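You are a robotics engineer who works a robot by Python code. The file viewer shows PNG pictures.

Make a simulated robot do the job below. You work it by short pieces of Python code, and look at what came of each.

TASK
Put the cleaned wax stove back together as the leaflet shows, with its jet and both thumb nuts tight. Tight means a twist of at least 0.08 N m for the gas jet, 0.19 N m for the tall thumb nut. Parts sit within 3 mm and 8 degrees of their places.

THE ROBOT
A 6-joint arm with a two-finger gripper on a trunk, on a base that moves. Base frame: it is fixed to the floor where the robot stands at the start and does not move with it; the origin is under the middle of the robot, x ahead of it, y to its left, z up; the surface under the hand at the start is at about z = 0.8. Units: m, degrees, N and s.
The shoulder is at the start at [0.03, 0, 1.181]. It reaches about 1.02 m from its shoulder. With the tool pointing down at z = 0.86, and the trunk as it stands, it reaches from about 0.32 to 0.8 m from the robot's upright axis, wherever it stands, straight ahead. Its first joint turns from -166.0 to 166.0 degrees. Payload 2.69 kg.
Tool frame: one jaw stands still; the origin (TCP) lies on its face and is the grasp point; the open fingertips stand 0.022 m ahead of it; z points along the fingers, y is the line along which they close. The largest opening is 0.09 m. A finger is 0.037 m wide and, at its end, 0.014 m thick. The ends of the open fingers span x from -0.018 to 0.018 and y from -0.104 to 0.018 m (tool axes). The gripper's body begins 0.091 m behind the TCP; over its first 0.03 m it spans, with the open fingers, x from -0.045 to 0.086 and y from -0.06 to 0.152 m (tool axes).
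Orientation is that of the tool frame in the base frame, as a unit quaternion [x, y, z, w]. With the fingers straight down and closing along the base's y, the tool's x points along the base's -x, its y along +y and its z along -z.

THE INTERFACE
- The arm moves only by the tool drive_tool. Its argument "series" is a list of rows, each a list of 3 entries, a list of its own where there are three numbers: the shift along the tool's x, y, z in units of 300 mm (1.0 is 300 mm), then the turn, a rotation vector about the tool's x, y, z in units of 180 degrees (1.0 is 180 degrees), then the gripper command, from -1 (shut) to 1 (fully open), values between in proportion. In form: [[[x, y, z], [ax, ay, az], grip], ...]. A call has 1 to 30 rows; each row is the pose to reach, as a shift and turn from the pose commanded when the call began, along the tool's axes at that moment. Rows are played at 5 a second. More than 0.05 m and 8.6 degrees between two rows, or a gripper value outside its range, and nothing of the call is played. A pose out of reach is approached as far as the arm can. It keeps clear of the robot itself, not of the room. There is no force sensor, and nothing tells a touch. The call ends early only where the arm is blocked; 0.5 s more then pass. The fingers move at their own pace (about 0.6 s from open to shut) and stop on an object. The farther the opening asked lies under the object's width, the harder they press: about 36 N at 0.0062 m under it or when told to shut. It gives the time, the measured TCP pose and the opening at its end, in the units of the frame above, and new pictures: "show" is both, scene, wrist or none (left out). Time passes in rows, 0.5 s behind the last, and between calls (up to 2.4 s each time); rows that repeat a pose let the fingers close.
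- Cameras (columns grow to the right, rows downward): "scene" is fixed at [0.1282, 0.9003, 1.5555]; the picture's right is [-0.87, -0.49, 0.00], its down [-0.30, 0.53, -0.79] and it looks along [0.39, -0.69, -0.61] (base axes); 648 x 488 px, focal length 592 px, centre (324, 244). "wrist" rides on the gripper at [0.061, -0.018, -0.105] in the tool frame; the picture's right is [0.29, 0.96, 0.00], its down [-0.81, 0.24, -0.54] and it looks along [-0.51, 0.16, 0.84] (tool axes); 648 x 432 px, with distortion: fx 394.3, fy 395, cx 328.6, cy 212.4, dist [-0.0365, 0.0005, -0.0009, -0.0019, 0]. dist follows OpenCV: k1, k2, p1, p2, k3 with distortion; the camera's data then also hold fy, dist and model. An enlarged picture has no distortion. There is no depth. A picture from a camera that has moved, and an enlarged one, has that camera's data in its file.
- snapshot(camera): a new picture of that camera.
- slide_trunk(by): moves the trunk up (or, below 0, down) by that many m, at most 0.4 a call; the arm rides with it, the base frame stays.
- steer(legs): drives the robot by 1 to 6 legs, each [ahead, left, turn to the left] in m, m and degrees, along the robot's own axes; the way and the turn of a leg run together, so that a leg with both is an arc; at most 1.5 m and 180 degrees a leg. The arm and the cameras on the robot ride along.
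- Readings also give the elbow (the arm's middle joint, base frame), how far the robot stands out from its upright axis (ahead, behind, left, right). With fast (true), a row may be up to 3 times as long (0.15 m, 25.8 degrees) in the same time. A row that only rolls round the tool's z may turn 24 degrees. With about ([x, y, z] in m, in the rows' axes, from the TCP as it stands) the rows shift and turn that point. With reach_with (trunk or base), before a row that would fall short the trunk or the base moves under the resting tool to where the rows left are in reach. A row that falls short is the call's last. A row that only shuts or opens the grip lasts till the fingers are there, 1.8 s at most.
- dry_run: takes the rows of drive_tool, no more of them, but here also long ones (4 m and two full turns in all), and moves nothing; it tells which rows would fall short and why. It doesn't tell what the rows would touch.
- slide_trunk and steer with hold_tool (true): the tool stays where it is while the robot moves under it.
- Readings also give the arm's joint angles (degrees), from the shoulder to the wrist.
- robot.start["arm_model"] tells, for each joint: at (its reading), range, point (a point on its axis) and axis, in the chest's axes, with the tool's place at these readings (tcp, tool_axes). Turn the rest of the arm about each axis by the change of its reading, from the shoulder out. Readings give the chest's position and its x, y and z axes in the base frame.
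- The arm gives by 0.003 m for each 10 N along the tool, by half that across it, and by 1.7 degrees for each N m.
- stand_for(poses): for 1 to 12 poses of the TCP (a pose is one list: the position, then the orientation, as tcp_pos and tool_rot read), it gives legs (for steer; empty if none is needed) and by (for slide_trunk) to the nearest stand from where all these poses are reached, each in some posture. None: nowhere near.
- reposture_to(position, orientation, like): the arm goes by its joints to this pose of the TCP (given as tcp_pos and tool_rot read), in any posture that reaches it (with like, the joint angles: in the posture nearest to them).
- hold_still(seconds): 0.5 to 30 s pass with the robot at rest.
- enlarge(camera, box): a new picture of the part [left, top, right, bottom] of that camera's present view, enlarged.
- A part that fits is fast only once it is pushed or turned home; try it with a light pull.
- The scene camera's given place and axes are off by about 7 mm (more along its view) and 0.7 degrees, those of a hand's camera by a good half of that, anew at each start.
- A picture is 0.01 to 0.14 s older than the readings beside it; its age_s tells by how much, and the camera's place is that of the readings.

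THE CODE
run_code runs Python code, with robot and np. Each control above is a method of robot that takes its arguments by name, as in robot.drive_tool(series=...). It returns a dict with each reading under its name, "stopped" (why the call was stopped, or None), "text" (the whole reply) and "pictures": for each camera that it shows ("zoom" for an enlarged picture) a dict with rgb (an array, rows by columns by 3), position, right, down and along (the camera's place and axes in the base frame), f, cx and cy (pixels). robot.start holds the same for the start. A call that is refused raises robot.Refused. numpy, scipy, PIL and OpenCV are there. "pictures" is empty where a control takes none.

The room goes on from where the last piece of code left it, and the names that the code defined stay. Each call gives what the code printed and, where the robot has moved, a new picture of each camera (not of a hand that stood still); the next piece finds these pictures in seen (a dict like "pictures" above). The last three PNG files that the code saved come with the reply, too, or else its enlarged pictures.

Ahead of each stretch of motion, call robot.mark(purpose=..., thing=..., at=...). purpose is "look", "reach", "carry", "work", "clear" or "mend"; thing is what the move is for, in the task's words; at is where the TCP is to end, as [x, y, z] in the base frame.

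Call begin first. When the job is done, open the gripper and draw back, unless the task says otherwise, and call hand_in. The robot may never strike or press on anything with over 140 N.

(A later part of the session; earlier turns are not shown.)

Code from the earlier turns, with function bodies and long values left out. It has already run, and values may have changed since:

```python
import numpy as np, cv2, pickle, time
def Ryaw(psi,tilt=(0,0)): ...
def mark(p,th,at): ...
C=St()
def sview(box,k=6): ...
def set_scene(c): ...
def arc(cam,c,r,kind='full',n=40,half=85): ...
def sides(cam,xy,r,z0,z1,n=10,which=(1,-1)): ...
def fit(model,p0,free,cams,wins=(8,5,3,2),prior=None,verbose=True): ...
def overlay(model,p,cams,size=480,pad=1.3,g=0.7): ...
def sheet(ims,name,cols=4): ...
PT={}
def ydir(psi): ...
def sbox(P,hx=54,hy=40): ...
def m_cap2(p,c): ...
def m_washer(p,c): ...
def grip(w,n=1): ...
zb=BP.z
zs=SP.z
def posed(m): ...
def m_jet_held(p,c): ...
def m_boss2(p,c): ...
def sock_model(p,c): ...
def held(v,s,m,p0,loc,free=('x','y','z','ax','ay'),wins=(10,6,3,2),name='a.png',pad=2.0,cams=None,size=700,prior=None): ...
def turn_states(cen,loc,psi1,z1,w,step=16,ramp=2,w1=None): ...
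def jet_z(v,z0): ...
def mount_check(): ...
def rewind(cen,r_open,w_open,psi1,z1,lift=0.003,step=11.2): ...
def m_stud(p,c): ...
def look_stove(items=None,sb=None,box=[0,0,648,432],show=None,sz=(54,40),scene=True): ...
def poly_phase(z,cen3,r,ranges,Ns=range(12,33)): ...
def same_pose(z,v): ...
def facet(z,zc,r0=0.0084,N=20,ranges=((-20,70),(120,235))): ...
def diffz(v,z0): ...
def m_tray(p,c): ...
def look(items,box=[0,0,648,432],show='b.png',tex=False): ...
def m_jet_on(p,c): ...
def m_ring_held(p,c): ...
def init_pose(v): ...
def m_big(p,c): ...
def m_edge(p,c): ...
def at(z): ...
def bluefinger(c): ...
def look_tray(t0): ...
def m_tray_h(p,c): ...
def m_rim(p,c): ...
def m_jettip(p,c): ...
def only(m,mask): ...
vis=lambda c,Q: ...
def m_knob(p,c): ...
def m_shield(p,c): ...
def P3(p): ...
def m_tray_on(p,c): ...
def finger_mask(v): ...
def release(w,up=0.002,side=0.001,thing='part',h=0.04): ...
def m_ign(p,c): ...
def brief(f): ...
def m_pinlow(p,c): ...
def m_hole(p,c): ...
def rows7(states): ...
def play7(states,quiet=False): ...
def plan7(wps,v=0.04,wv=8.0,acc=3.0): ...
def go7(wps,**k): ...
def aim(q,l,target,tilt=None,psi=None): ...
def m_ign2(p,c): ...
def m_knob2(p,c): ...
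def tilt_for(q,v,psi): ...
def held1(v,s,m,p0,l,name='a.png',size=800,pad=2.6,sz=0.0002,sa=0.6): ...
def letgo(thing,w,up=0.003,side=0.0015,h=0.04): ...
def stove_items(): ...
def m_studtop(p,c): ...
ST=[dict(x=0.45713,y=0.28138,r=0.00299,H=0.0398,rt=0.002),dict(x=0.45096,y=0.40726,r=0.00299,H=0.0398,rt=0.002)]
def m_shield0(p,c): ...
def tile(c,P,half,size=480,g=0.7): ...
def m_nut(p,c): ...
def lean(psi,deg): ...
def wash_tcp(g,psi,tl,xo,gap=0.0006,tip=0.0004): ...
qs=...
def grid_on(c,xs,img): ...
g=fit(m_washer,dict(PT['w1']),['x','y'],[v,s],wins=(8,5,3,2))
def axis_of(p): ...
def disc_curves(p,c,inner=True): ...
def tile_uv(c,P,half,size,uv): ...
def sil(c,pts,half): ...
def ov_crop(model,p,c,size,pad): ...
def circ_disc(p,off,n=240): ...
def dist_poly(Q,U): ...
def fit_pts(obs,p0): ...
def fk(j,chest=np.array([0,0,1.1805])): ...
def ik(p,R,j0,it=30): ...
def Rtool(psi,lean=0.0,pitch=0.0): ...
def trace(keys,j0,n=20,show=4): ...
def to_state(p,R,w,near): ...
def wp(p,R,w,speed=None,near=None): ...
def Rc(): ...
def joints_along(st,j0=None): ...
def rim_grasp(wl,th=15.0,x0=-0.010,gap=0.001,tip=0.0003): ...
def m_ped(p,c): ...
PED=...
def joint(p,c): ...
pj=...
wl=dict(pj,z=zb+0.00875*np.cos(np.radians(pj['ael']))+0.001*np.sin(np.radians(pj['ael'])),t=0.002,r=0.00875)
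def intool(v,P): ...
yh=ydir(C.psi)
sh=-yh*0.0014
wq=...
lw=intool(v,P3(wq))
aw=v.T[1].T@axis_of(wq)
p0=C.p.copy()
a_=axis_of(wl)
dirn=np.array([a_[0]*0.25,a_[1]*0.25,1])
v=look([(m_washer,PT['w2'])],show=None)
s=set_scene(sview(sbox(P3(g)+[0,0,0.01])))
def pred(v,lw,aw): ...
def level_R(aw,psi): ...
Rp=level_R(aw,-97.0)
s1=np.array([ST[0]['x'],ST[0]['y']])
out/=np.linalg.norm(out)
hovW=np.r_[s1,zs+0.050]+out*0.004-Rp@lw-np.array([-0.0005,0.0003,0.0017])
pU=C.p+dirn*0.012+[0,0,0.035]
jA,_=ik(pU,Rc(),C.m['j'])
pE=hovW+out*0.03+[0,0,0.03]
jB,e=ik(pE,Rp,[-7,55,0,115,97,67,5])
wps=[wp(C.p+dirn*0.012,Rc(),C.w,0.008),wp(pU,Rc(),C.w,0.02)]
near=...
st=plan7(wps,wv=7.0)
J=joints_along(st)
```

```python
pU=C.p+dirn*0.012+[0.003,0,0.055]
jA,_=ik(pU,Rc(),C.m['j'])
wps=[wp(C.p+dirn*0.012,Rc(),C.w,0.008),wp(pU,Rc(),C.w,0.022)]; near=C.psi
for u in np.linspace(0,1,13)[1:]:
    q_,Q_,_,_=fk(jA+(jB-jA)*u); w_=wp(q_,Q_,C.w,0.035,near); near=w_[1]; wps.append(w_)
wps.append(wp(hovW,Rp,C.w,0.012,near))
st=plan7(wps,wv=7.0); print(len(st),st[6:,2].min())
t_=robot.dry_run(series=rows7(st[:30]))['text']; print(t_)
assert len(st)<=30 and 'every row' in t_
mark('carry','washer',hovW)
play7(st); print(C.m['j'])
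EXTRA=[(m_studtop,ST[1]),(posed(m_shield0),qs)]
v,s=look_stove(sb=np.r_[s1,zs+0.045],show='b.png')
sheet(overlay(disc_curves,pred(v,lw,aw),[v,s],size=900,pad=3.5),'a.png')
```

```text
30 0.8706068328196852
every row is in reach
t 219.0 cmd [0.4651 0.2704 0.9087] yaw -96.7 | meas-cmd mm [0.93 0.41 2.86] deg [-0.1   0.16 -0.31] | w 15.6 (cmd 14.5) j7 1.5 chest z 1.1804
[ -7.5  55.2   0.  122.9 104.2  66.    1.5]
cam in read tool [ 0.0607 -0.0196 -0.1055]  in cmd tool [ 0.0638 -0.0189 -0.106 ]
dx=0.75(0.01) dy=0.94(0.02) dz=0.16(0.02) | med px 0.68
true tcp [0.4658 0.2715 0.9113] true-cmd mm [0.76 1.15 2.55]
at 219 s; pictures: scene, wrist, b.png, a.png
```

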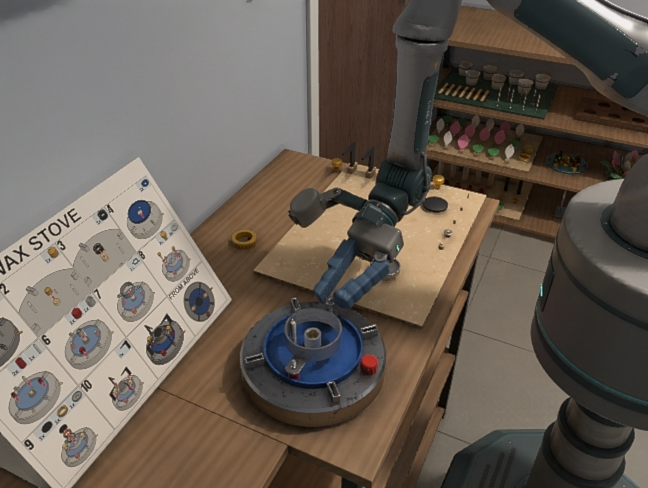

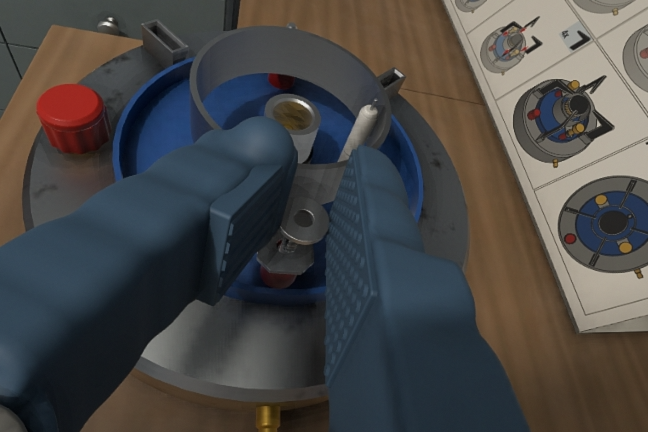

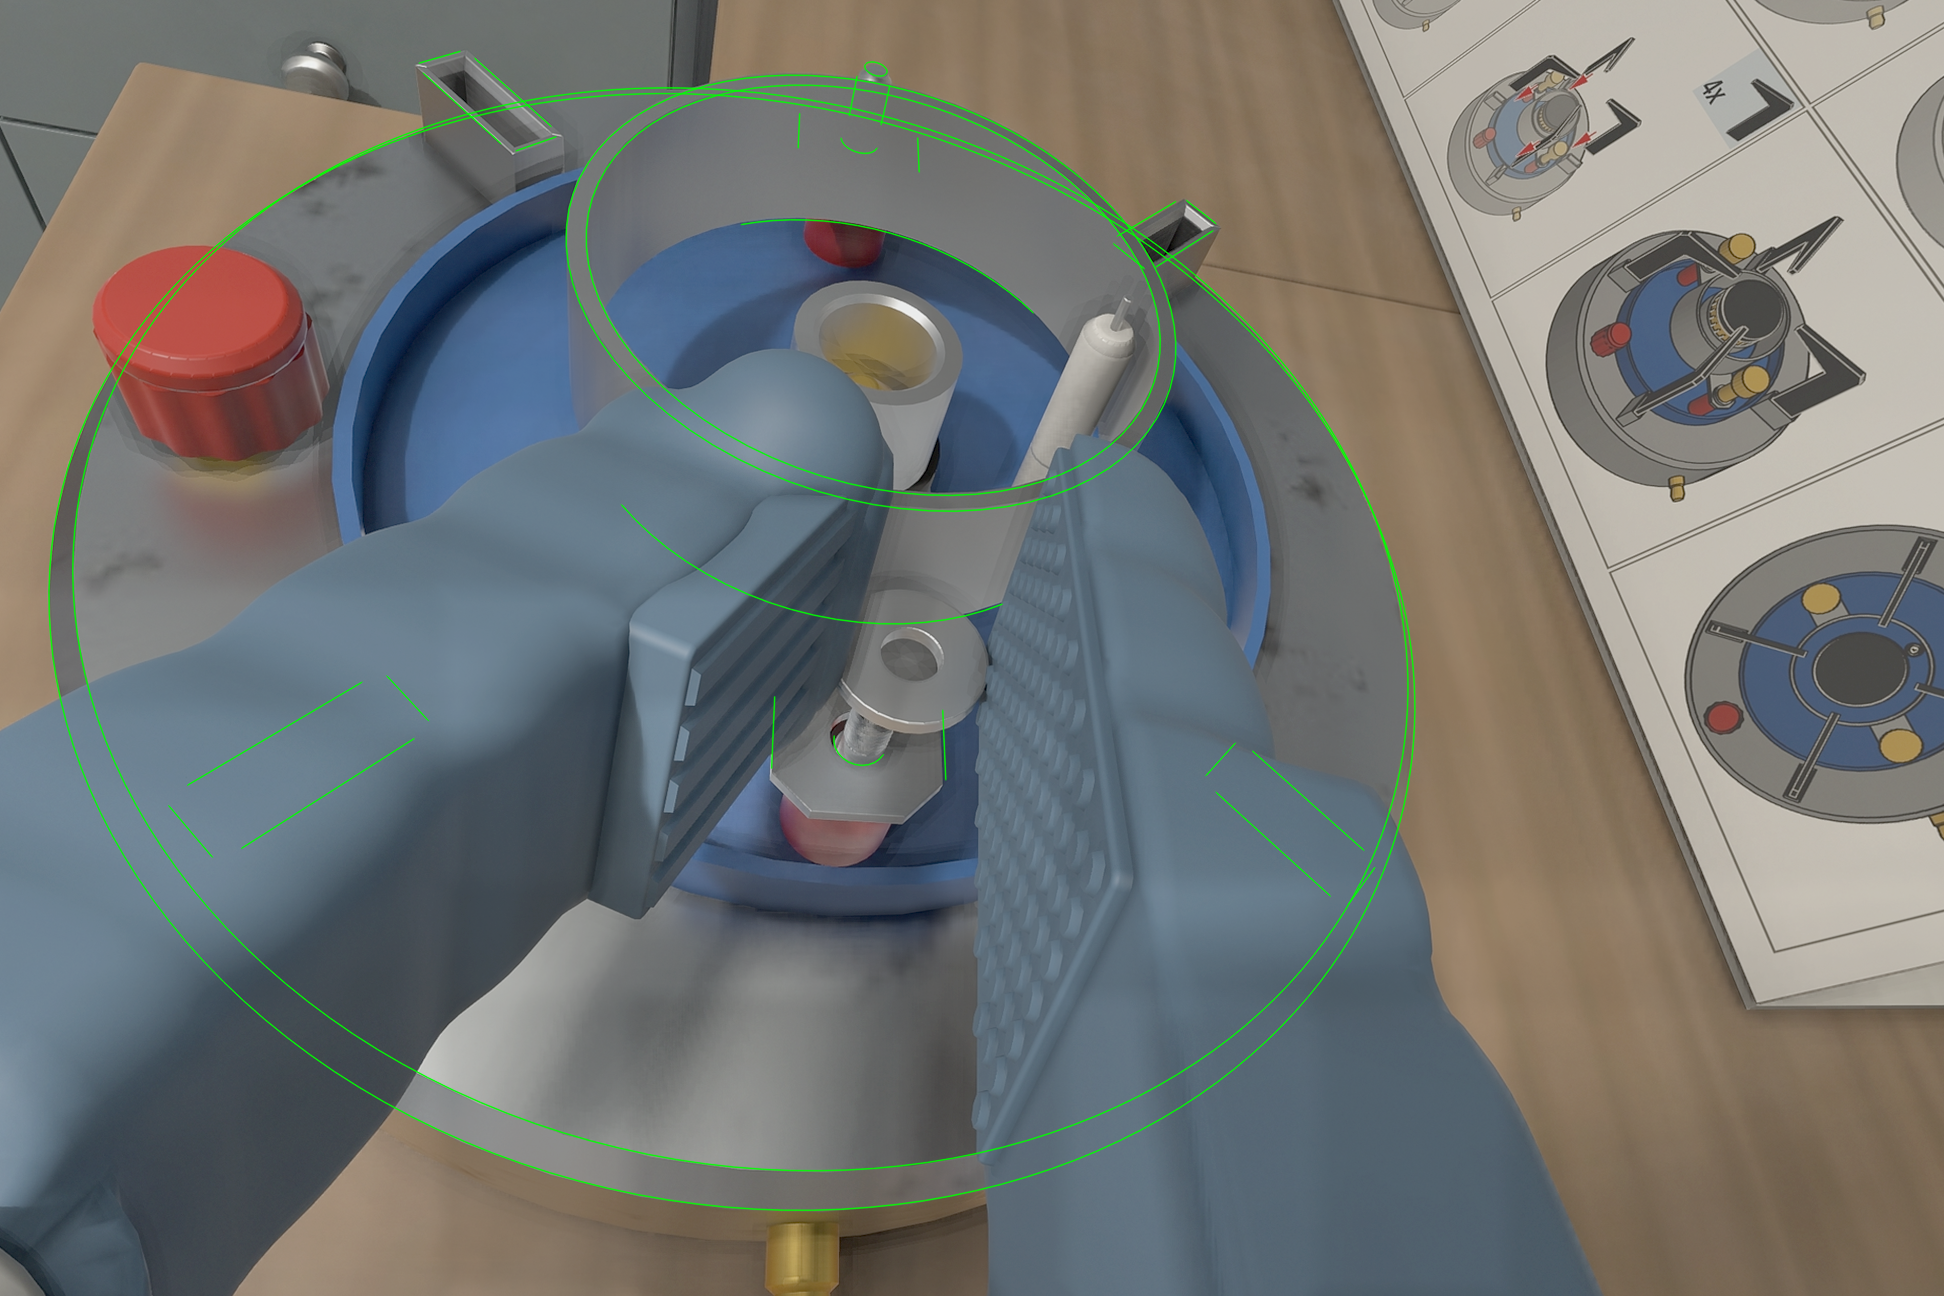

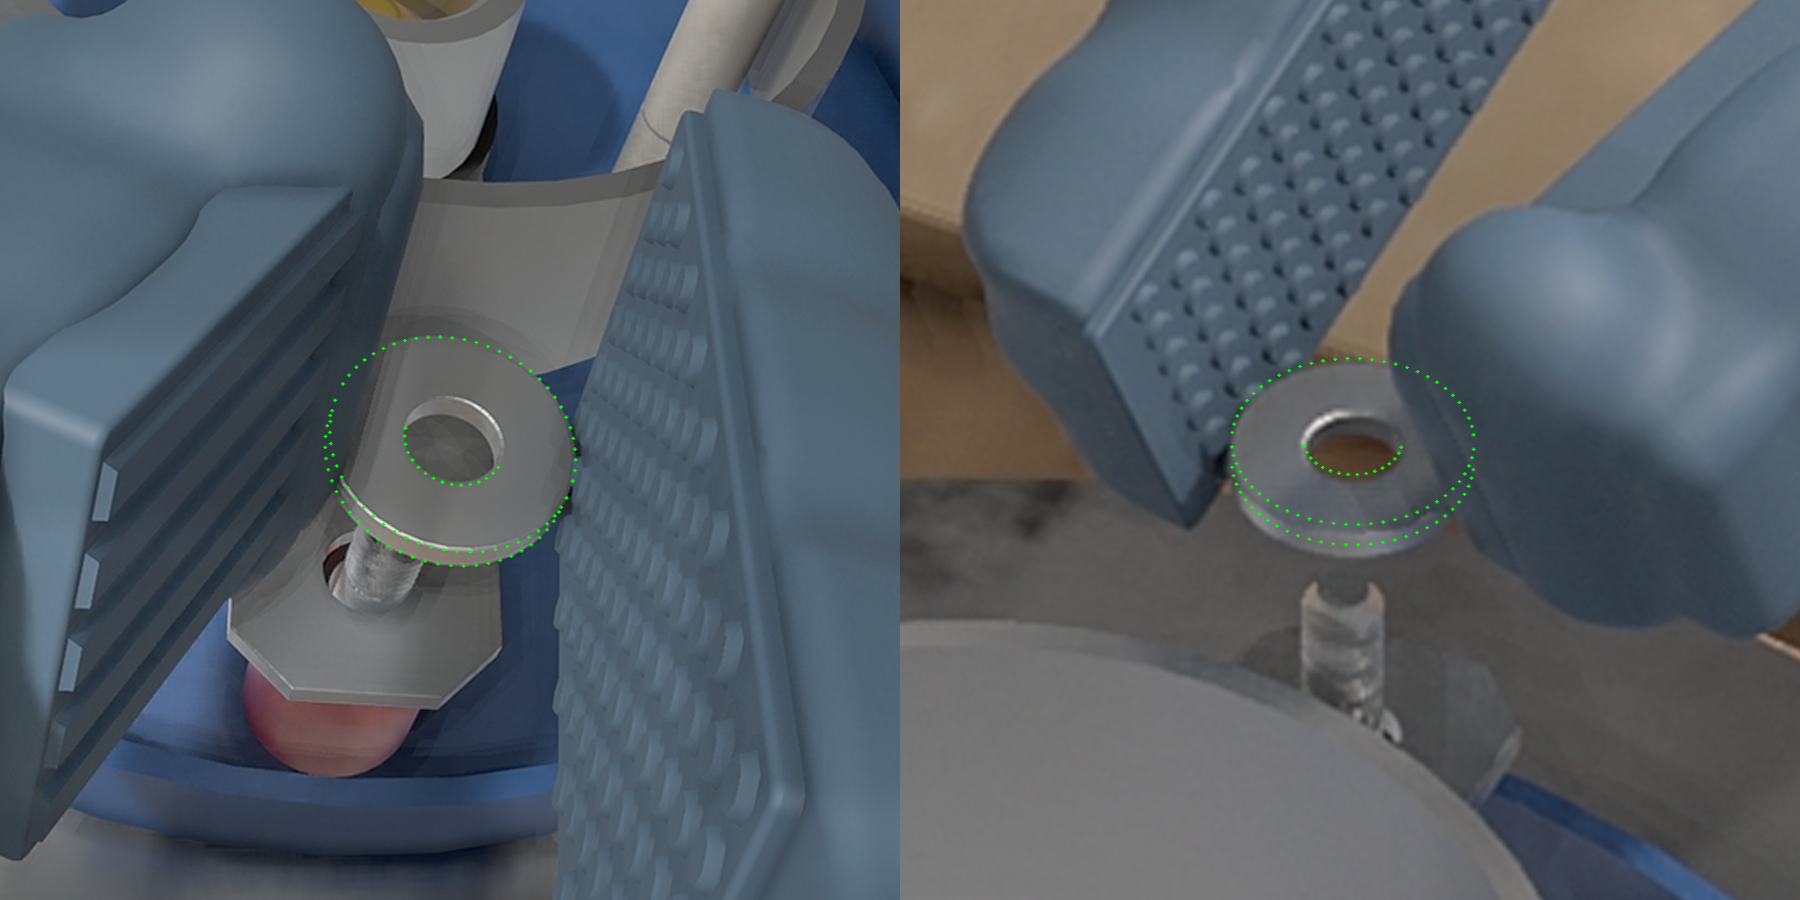

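```python
wm=dict(x=0,y=0,z=0,h=0.001,t=0.002,r=0.00875,ri=0.00355)   # origin at the washer's middle
def m_wash2(p,c):
    o=(p['x'],p['y']); z=p['z']
    return [arc(c,(*o,z+0.001),0.00875,n=60),arc(c,(*o,z-0.001),0.00875,'front',half=70,n=40),arc(c,(*o,z+0.001),0.00355,'front',half=80,n=30)]
q,l=held(v,s,m_wash2,wm,lw,size=700,pad=2.5,name=None,wins=(8,5,3,2))
def m_studlow(p,c):
    o=(p['x'],p['y'])
    if c.pos[2]>1.4: return sides(c,o,p['r'],zs+0.031,zs+0.0375,10)+[arc(c,(*o,zs+p['H']),p['rt'],n=24)]
    return sides(c,o,p['r'],zs+0.026,zs+0.031,10)
sq=fit(m_studlow,ST[0],['x','y'],[v,s],wins=(6,4,2))
sheet(overlay(posed(m_wash2),q,[v,s],size=600,pad=2)+overlay(m_studlow,sq,[v,s],size=600,pad=2.5),'a.png',cols=2)
```

```text
x=457.84(0.03) y=278.72(0.02) z=896.87(0.03) ax=-1.39(0.21) ay=-0.14(0.32) | med px 0.29
in tool [-10.74  -8.91  11.34] tilt [-0.1 -1.4]
x=457.12(0.02) y=280.95(0.05) | med px 0.14
at 219 s; pictures: a.png
```

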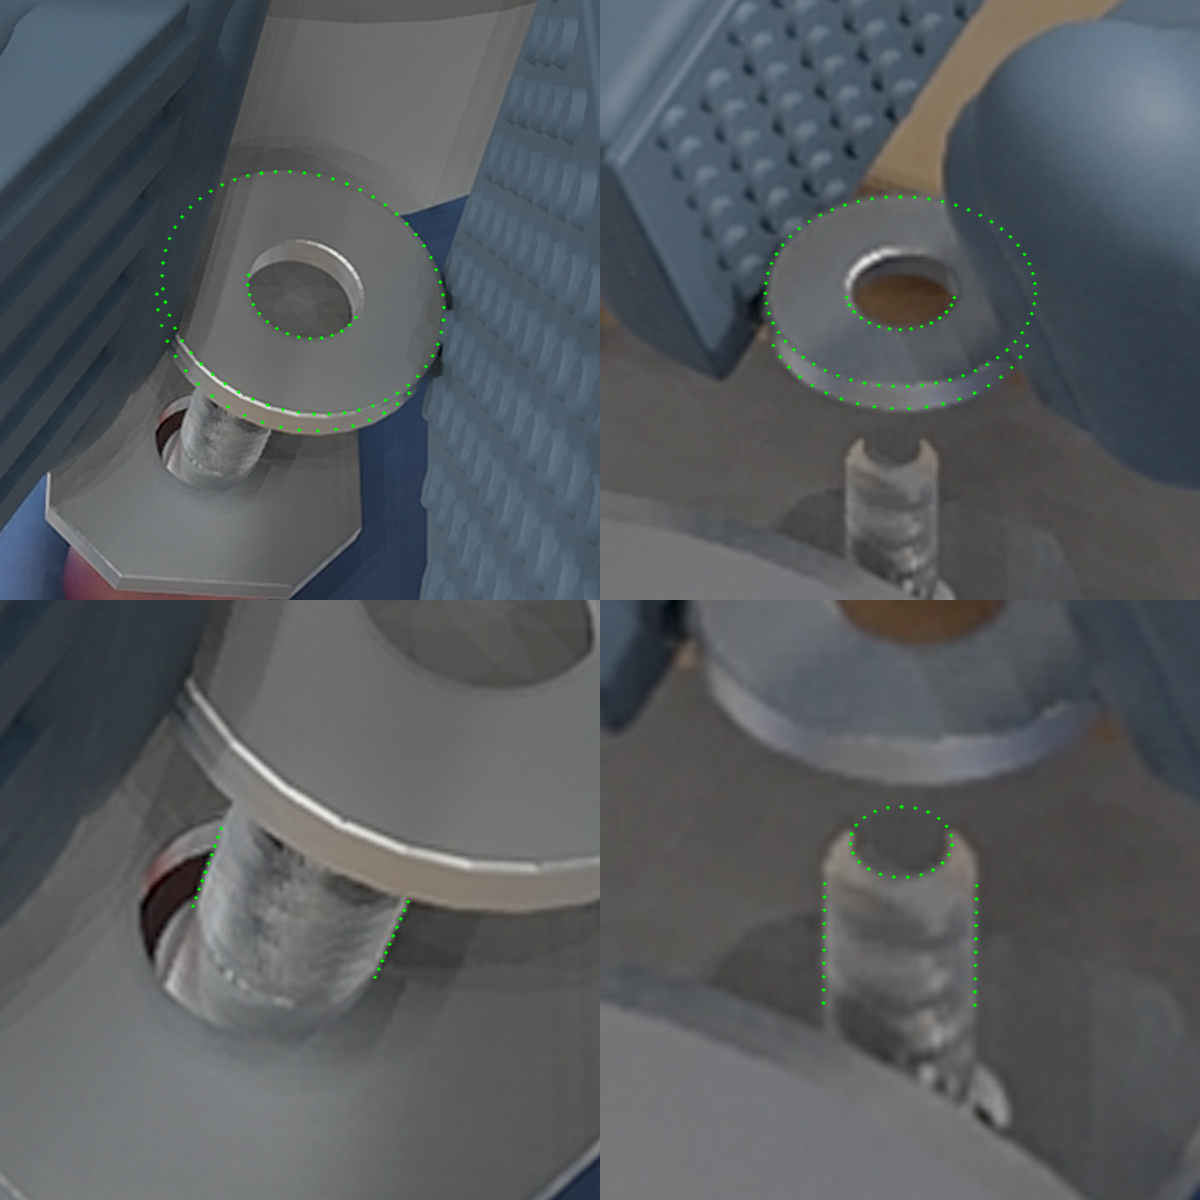

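```python
tgt=np.array([0.45712,0.2811])
pA=aim(q,l,np.r_[tgt,zs+0.046]); pB=aim(q,l,np.r_[tgt,zs+0.042])
mark('carry','washer',pB-[0,0,0.005])
play7([np.r_[p,C.psi,C.w] for p in ((C.p+pA)/2,pA,pA*0.35+pB*0.65,pB)])
EXTRA=[(posed(m_shield0),qs)]
v,s=look_stove(sb=np.r_[s1,zs+0.045])
q,l=held(v,s,m_wash2,wm,l,size=900,pad=3.2,wins=(6,4,3,2))
```

```text
t 220.3 cmd [0.4643 0.2728 0.9003] yaw -96.7 | meas-cmd mm [-0.14  0.53  1.79] deg [-0.1   0.16 -0.31] | w 15.6 (cmd 14.5) j7 0.6 chest z 1.1804
cam in read tool [ 0.0613 -0.0203 -0.1062]  in cmd tool [ 0.0634 -0.0206 -0.1062]
dx=1.44(0.01) dy=0.52(0.02) dz=1.28(0.02) | med px 0.55
true tcp [0.4648 0.2734 0.9035] true-cmd mm [0.44 0.66 3.19]
x=456.82(0.03) y=280.72(0.03) z=888.82(0.04) ax=-1.37(0.22) ay=-0.68(0.37) | med px 0.55
in tool [-10.91  -8.89  11.57] tilt [-0.3 -1.3]
at 220 s; pictures: scene, wrist, a.png
```

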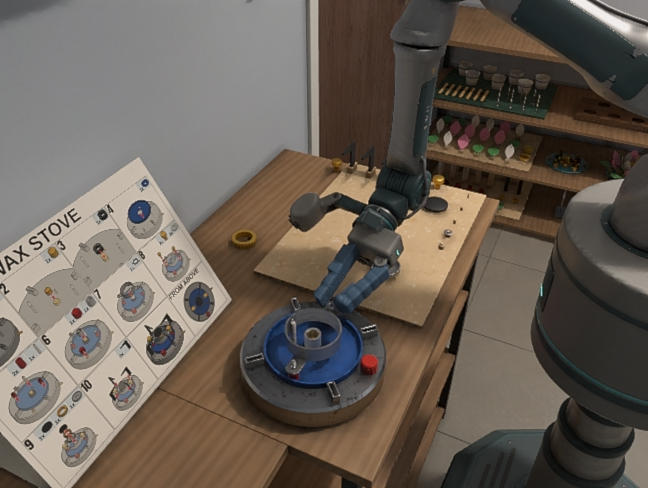

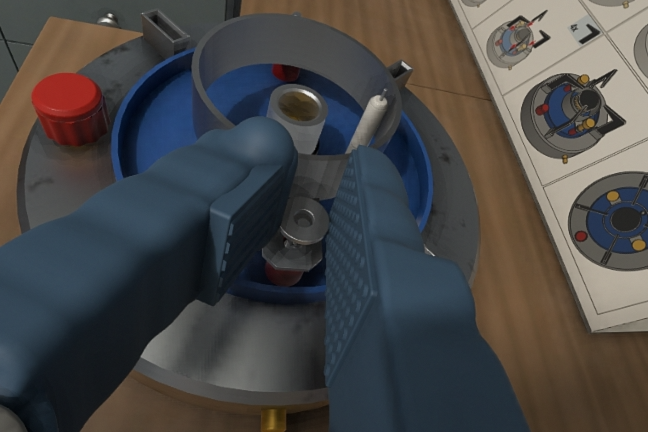

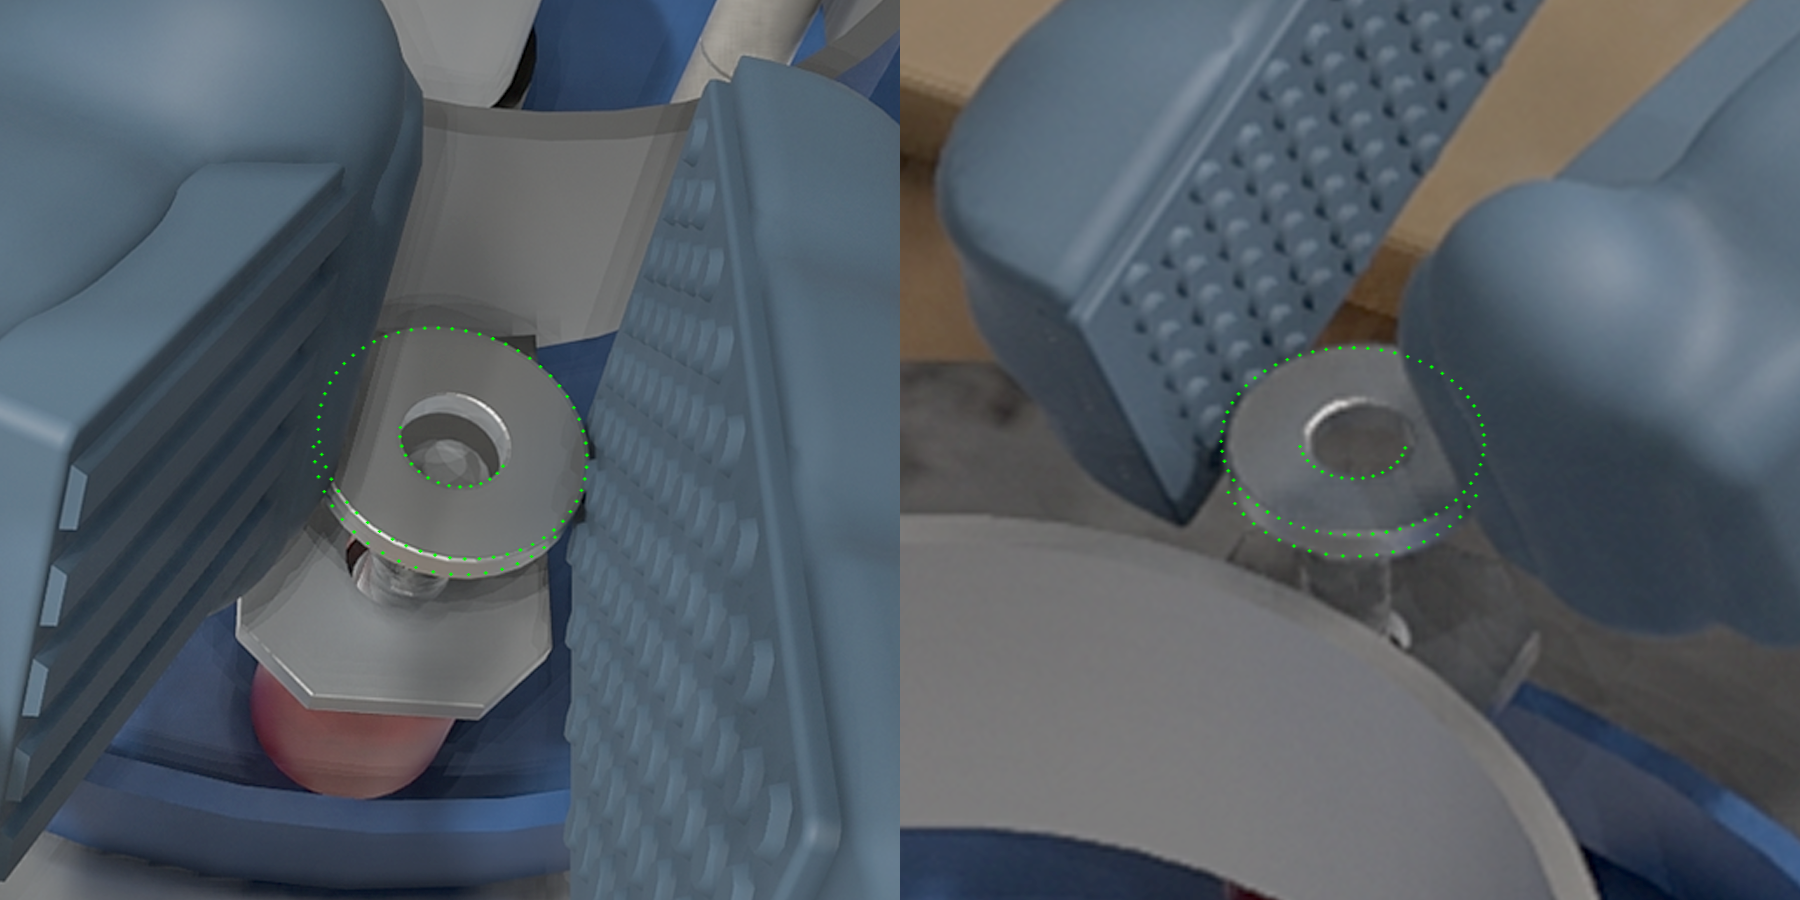

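```python
tgt=np.array([0.4571,0.2812])
pA=aim(q,l,np.r_[tgt,zs+0.0415]); pB=aim(q,l,np.r_[tgt,zs+0.0374])
mark('carry','washer',pB)
play7([np.r_[p,C.psi,C.w] for p in (pA,pA*0.7+pB*0.3,pA*0.33+pB*0.67,pB)])
v,s=look_stove(sb=np.r_[s1,zs+0.045])
q,l=held(v,s,m_wash2,wm,l,size=900,pad=3.2,wins=(6,4,3,2)); print((q['z']-zs)*1000)
```

```text
t 221.2 cmd [0.4646 0.2733 0.8953] yaw -96.7 | meas-cmd mm [-0.32 -0.65  1.08] deg [-0.17  0.23 -0.26] | w 15.6 (cmd 14.5) j7 0.3 chest z 1.1804
cam in read tool [ 0.0614 -0.0192 -0.1048]  in cmd tool [ 0.0626 -0.0194 -0.1056]
dx=0.97(0.01) dy=0.91(0.02) dz=0.83(0.02) | med px 0.44
true tcp [0.4649 0.274  0.8975] true-cmd mm [0.32 0.77 2.21]
x=457.01(0.03) y=281.29(0.03) z=882.94(0.04) ax=-0.84(0.22) ay=0.33(0.34) | med px 0.56
in tool [-10.87  -8.85  11.5 ] tilt [ 0.1 -0.9]
36.503971192679565
at 221 s; pictures: scene, wrist, a.png
```

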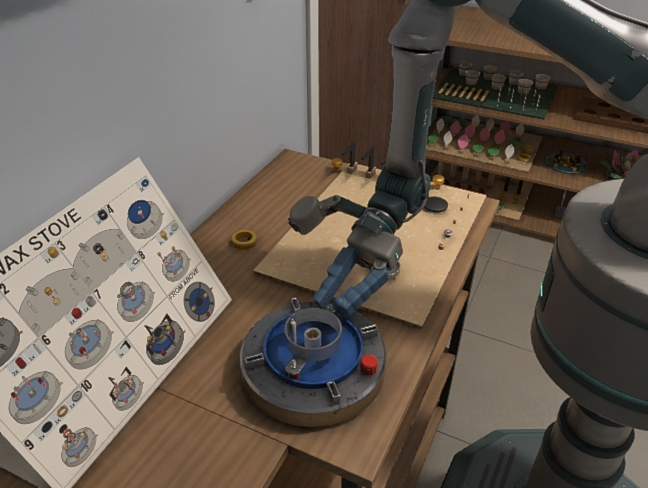

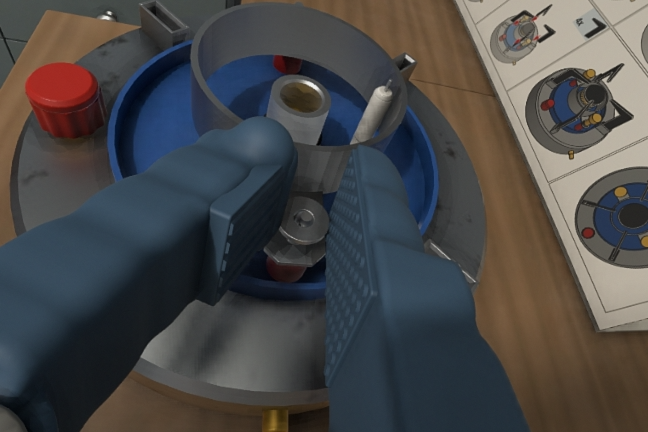

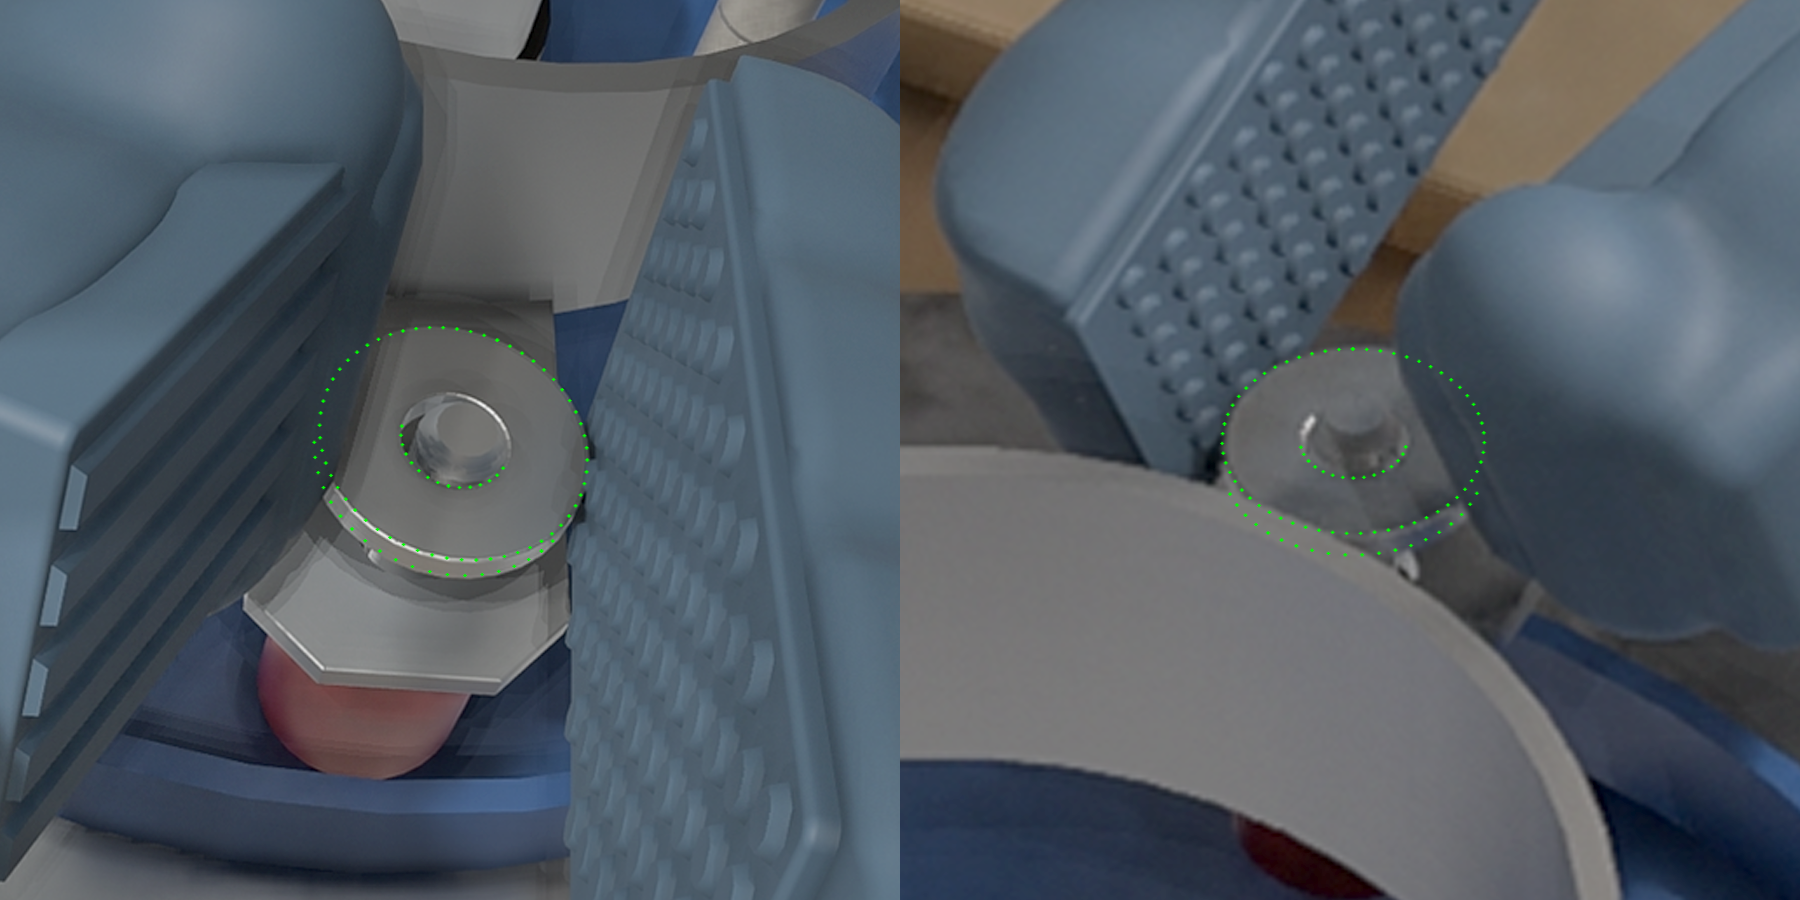

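```python
p0=C.p.copy(); yt=Rc()[:,1]
mark('clear','washer',p0+out*0.02+[0,0,0.03])
st=[np.r_[p0+yt*0.0003,C.psi,0.022],np.r_[p0+yt*0.0012+[0,0,0.0005],C.psi,0.022],np.r_[p0+yt*0.002+out*0.002+[0,0,0.004],C.psi,0.022],np.r_[p0+yt*0.002+out*0.007+[0,0,0.013],C.psi,0.022],np.r_[p0+yt*0.002+out*0.012+[0,0,0.022],C.psi,0.022]]
play7(st)
v,s=look_stove(sb=np.r_[s1,zs+0.035])
W1=fit(posed(m_wash2),dict(wm,x=s1[0],y=s1[1],z=zs+0.0267,ax=0,ay=0),['x','y','z'],[v],wins=(10,6,3,2),prior=dict(x=(s1[0],0.0004),y=(s1[1],0.0004))); print((W1['z']-zs)*1000)
sheet(overlay(posed(m_wash2),W1,[v,s],size=900,pad=3),'a.png')
```

```text
t 222.9 cmd [0.4651 0.2611 0.9173] yaw -96.7 | meas-cmd mm [-0.9  -0.3   1.86] deg [-0.1   0.25  0.14] | w 21.7 (cmd 22.0) j7 2.4 chest z 1.1804
cam in read tool [ 0.0604 -0.0177 -0.1053]  in cmd tool [ 0.0622 -0.018  -0.1064]
dx=1.09(0.01) dy=1.16(0.02) dz=0.87(0.02) | med px 0.64
true tcp [0.4655 0.2619 0.9198] true-cmd mm [0.42 0.76 2.42]
x=457.06(0.03) y=281.00(0.10) z=873.60(0.19) | med px 0.47
27.163527605813975
at 223 s; pictures: scene, wrist, a.png
```

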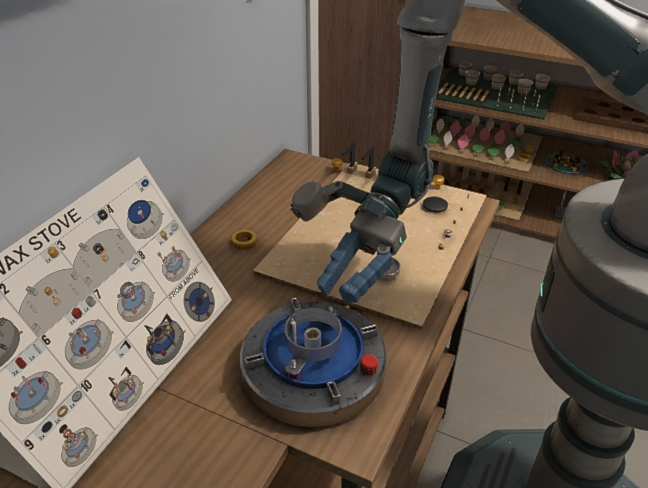

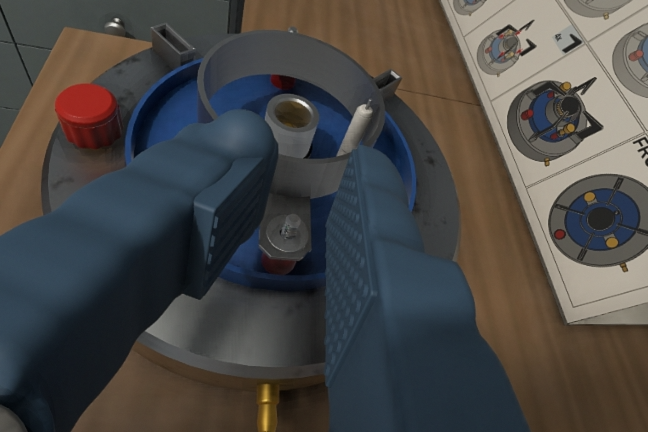

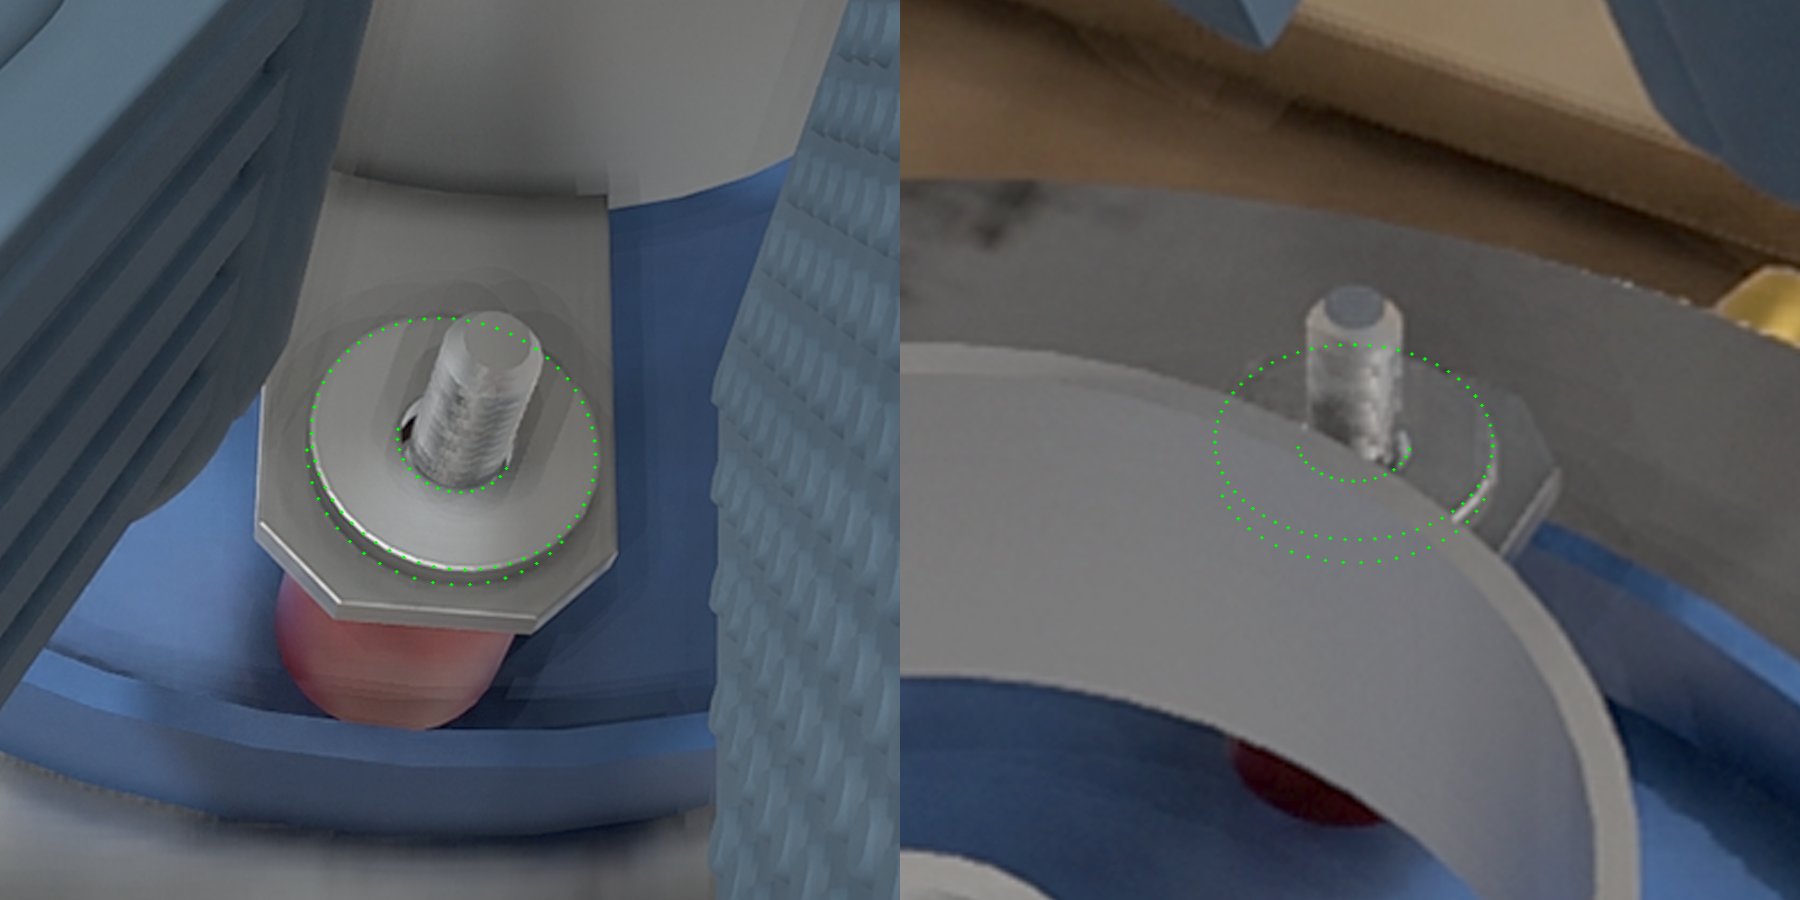

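```python
code='''
def jwps(jA,jB,w,near,n=12,speed=0.04,bump=0.0,w1=None):
    wps=[]
    for u in np.linspace(0,1,n+1)[1:]:
        q_,Q_,_,_=fk(jA+(jB-jA)*u); w_=wp(q_+[0,0,bump*np.sin(np.pi*u)],Q_,w if w1 is None else w+(w1-w)*u,speed,near); near=w_[1]; wps.append(w_)
    return wps
'''
open('lib12.py','w').write(code); exec(code)
g=PT['w2']; print(g); psi=-87.2; tl=lean(psi,12.3)
hov=wash_tcp(g,psi,tl,-0.004,gap=0.0018,tip=0.0018)+[0,0,0.020]-np.array([-0.0003,0.0005,0.0014])
jA,_=ik(C.p,Rc(),C.m['j']); jB,e=ik(hov+[0,0,0.02],Ryaw(psi,tl),[14,38,0,144,-8,-15,90]); print(jA.round(),jB.round(),e)
wps=jwps(jA,jB,0.022,C.psi)+[(hov,psi,0.022,0.012,tl)]
for w_ in wps: print(w_[0].round(3),round(w_[1]),np.round(w_[4]))
st=plan7(wps,wv=7.0); J=joints_along(st); print(len(st)); print(J[::2].round(0)); print(robot.dry_run(series=rows7(st[:30]))['text'])
```

```text
{'x': np.float64(0.3800955289057743), 'y': np.float64(-0.08795753197549176), 'z': np.float64(0.8124410413124669), 'h': np.float64(0.01146404119302939), 't': 0.002, 'r': np.float64(0.008737898275976753), 'ri': np.float64(0.003622044930702245)}
[ -6.  55.   0. 122. 102.  66.   3.] [ 16.  37.   0. 142. -20. -11.  92.] 5.917472478100481e-08
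[0.43  0.236 0.9  ] -96 [60.  1.]
[0.398 0.205 0.885] -95 [52.  8.]
[0.37  0.168 0.872] -95 [44. 13.]
[0.349 0.129 0.861] -94 [35. 17.]
[0.335 0.087 0.854] -93 [27. 18.]
[0.328 0.047 0.848] -93 [19. 17.]
[0.328 0.009 0.846] -92 [12. 15.]
[ 0.334 -0.024  0.846] -91 [ 7. 11.]
[ 0.345 -0.051  0.849] -90 [2. 6.]
[ 0.358 -0.07   0.855] -89 [-0.  0.]
[ 0.374 -0.081  0.864] -88 [-1. -6.]
[ 0.388 -0.084  0.875] -87 [  1. -12.]
[ 0.388 -0.084  0.855] -87 [  1. -12.]
18
[[ -6.  55. 123. 101.  65.   4.   0.]
 [ -4.  53. 124.  90.  58.  11.   0.]
 [ -1.  51. 127.  76.  50.  21.   0.]
 [  1.  49. 129.  61.  40.  32.   0.]
 [  4.  46. 132.  45.  29.  44.   0.]
 [  8.  44. 135.  26.  17.  57.   0.]
 [ 11.  41. 138.  11.   4.  67.   0.]
 [ 15.  38. 141. -18.  -9.  90.   0.]
 [ 16.  40. 141. -17. -14.  88.   0.]]
would fall short: row 14, 15, 16, 17, 18 (row 14: the arm can't take that pose from this posture; short by 0.01 m and 3.0 degrees; another posture of the arm reaches the last pose; with reach_with the robot looks for a place from which the rows are in reach)
at 223 s; pictures: scene, wrist
```

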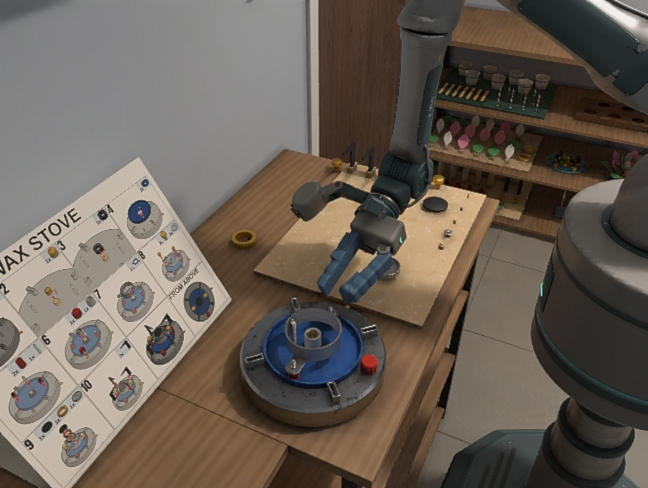

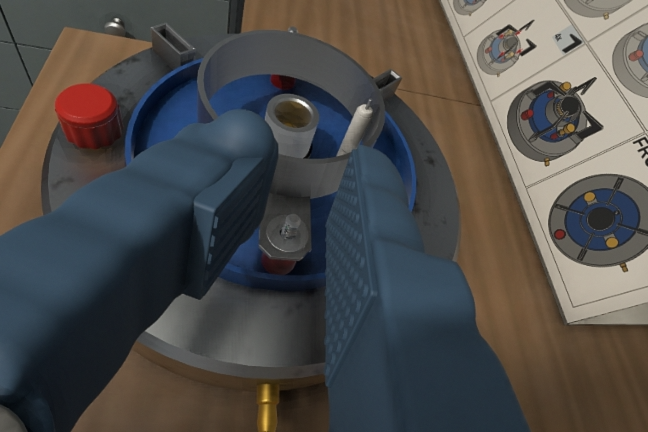

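```python
def try_path(wps,**k):
    st=plan7(wps,**k); J=joints_along(st); t_=robot.dry_run(series=rows7(st[:30]))['text']; print(len(st),t_[:150]); return st,J,'every row' in t_
for xm,ym,zm in [(0.44,0.06,0.905),(0.46,0.06,0.905),(0.45,0.03,0.90)]:
    wps=[(np.r_[xm,ym,zm],psi,0.022,0.04,(0,0)),(np.r_[0.392,hov[1]+0.012,0.885],psi,0.022,0.035,lean(psi,4)),(hov+[0,0,0.012],psi,0.022,0.02,tl),(hov,psi,0.022,0.012,tl)]
    st,J,ok=try_path(wps,wv=7.0); print(J[::2,3:6].round(0).tolist())
    if ok: break
```

```text
18 would fall short: row 15, 16, 17, 18 (row 15: the arm can't take that pose from this posture; short by 0.007 m and 1.0 degrees; another posture of the
[[101.0, 65.0, 3.0], [96.0, 52.0, 6.0], [88.0, 39.0, 13.0], [72.0, 26.0, 27.0], [40.0, 18.0, 57.0], [3.0, 16.0, 91.0], [2.0, 9.0, 83.0], [107.0, 2.0, -32.0], [163.0, 14.0, -92.0]]
19 would fall short: row 16, 17, 18, 19 (row 16: the arm can't take that pose from this posture; short by 0.011 m and 1.0 degrees; another posture of the
[[101.0, 65.0, 3.0], [96.0, 53.0, 6.0], [87.0, 40.0, 13.0], [72.0, 28.0, 27.0], [44.0, 20.0, 53.0], [7.0, 18.0, 88.0], [1.0, 13.0, 87.0], [8.0, 5.0, 70.0], [161.0, 11.0, -89.0], [164.0, 14.0, -92.0]]
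18 would fall short: row 15, 16, 17, 18 (row 15: the arm can't take that pose from this posture; short by 0.011 m and 2.0 degrees; another posture of the
[[101.0, 65.0, 3.0], [96.0, 53.0, 6.0], [87.0, 40.0, 12.0], [72.0, 29.0, 24.0], [45.0, 20.0, 48.0], [7.0, 16.0, 84.0], [2.0, 10.0, 81.0], [128.0, 2.0, -54.0], [163.0, 14.0, -92.0]]
at 223 s; pictures: scene, wrist
```

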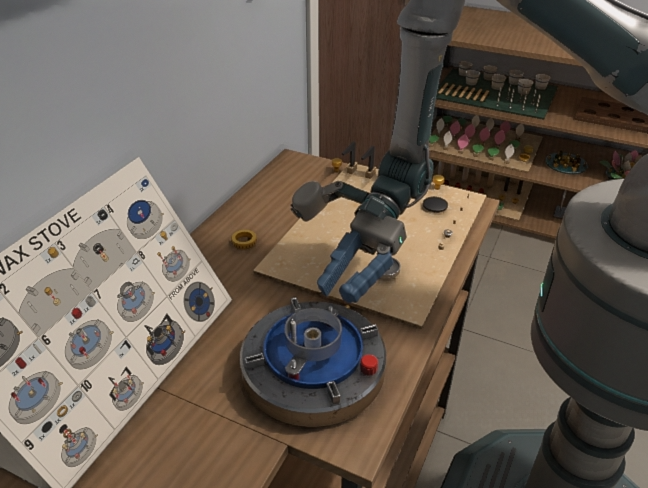

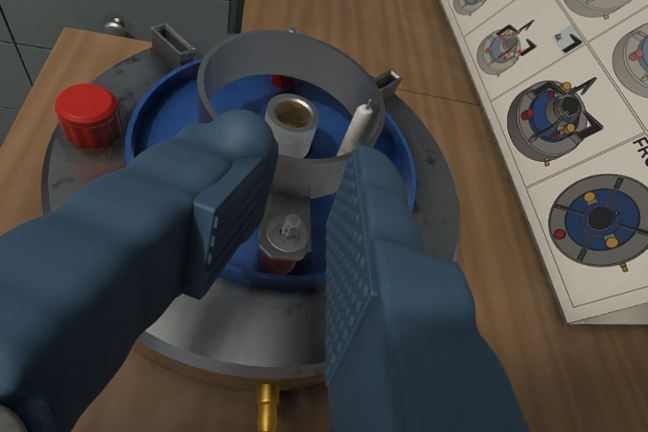

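```python
for psi in (-102.5,-103.5,-101.5,-104.5):
    tl=lean(psi,12.3)
    hov=wash_tcp(g,psi,tl,-0.004,gap=0.0018,tip=0.0018)+[0,0,0.020]-np.array([-0.0003,0.0005,0.0014])
    wps=[(np.r_[0.44,0.05,0.905],psi,0.022,0.04,(0,0)),(np.r_[hov[0]+0.004,hov[1]+0.003,0.882],psi,0.022,0.035,lean(psi,5)),(hov+[0,0,0.010],psi,0.022,0.02,tl),(hov,psi,0.022,0.012,tl)]
    st,J,ok=try_path(wps,wv=7.0); print(psi,J[-8:,3:6].round(0).tolist())
    if ok and abs(J[-8:,3]).max()<40: break
```

```text
18 every row is in reach
-102.5 [[4.0, 16.0, 104.0], [-1.0, 13.0, 106.0], [-2.0, 9.0, 102.0], [-3.0, 5.0, 98.0], [5.0, -0.0, 86.0], [-1.0, -9.0, 90.0], [-1.0, -14.0, 90.0], [-1.0, -14.0, 90.0]]
at 223 s; pictures: scene, wrist
```

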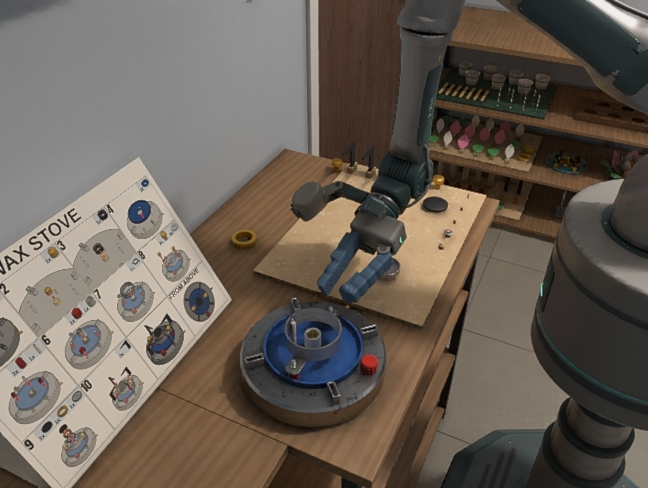

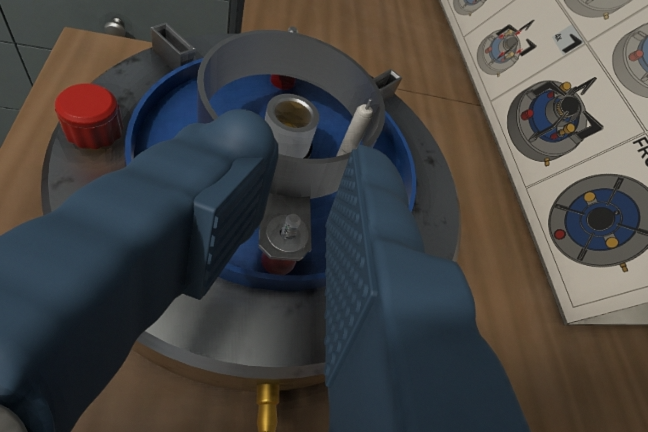

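```python
mark('reach','washer',hov)
play7(st); print(C.m['j'])
PED.update(x=pj['xp'],y=pj['yp'])
v=look([(m_washer,PT['w2']),(m_ped,PED)]); s=set_scene(sview(sbox(P3(g)+[0,0,0.01]))); Vw2=v
sheet(overlay(m_washer,g,[v,s],size=800,pad=3),'a.png')
```

```text
t 227.5 cmd [ 0.389  -0.0863  0.8547] yaw -102.5 | meas-cmd mm [-0.19  1.47  1.18] deg [ 0.15  0.11 -0.15] | w 21.7 (cmd 22.0) j7 90.3 chest z 1.1805
[ 13.5  40.2   0.  142.2  -1.1 -14.8  90.3]
cam in read tool [ 0.0615 -0.0198 -0.1051]  in cmd tool [ 0.0628 -0.0196 -0.1065]
dx=1.19(0.01) dy=-0.14(0.02) dz=-0.73(0.06) | med px 0.34
true tcp [ 0.3892 -0.0846  0.8551] true-cmd mm [0.24 1.68 0.35]
at 227 s; pictures: scene, wrist, b.png, a.png
```

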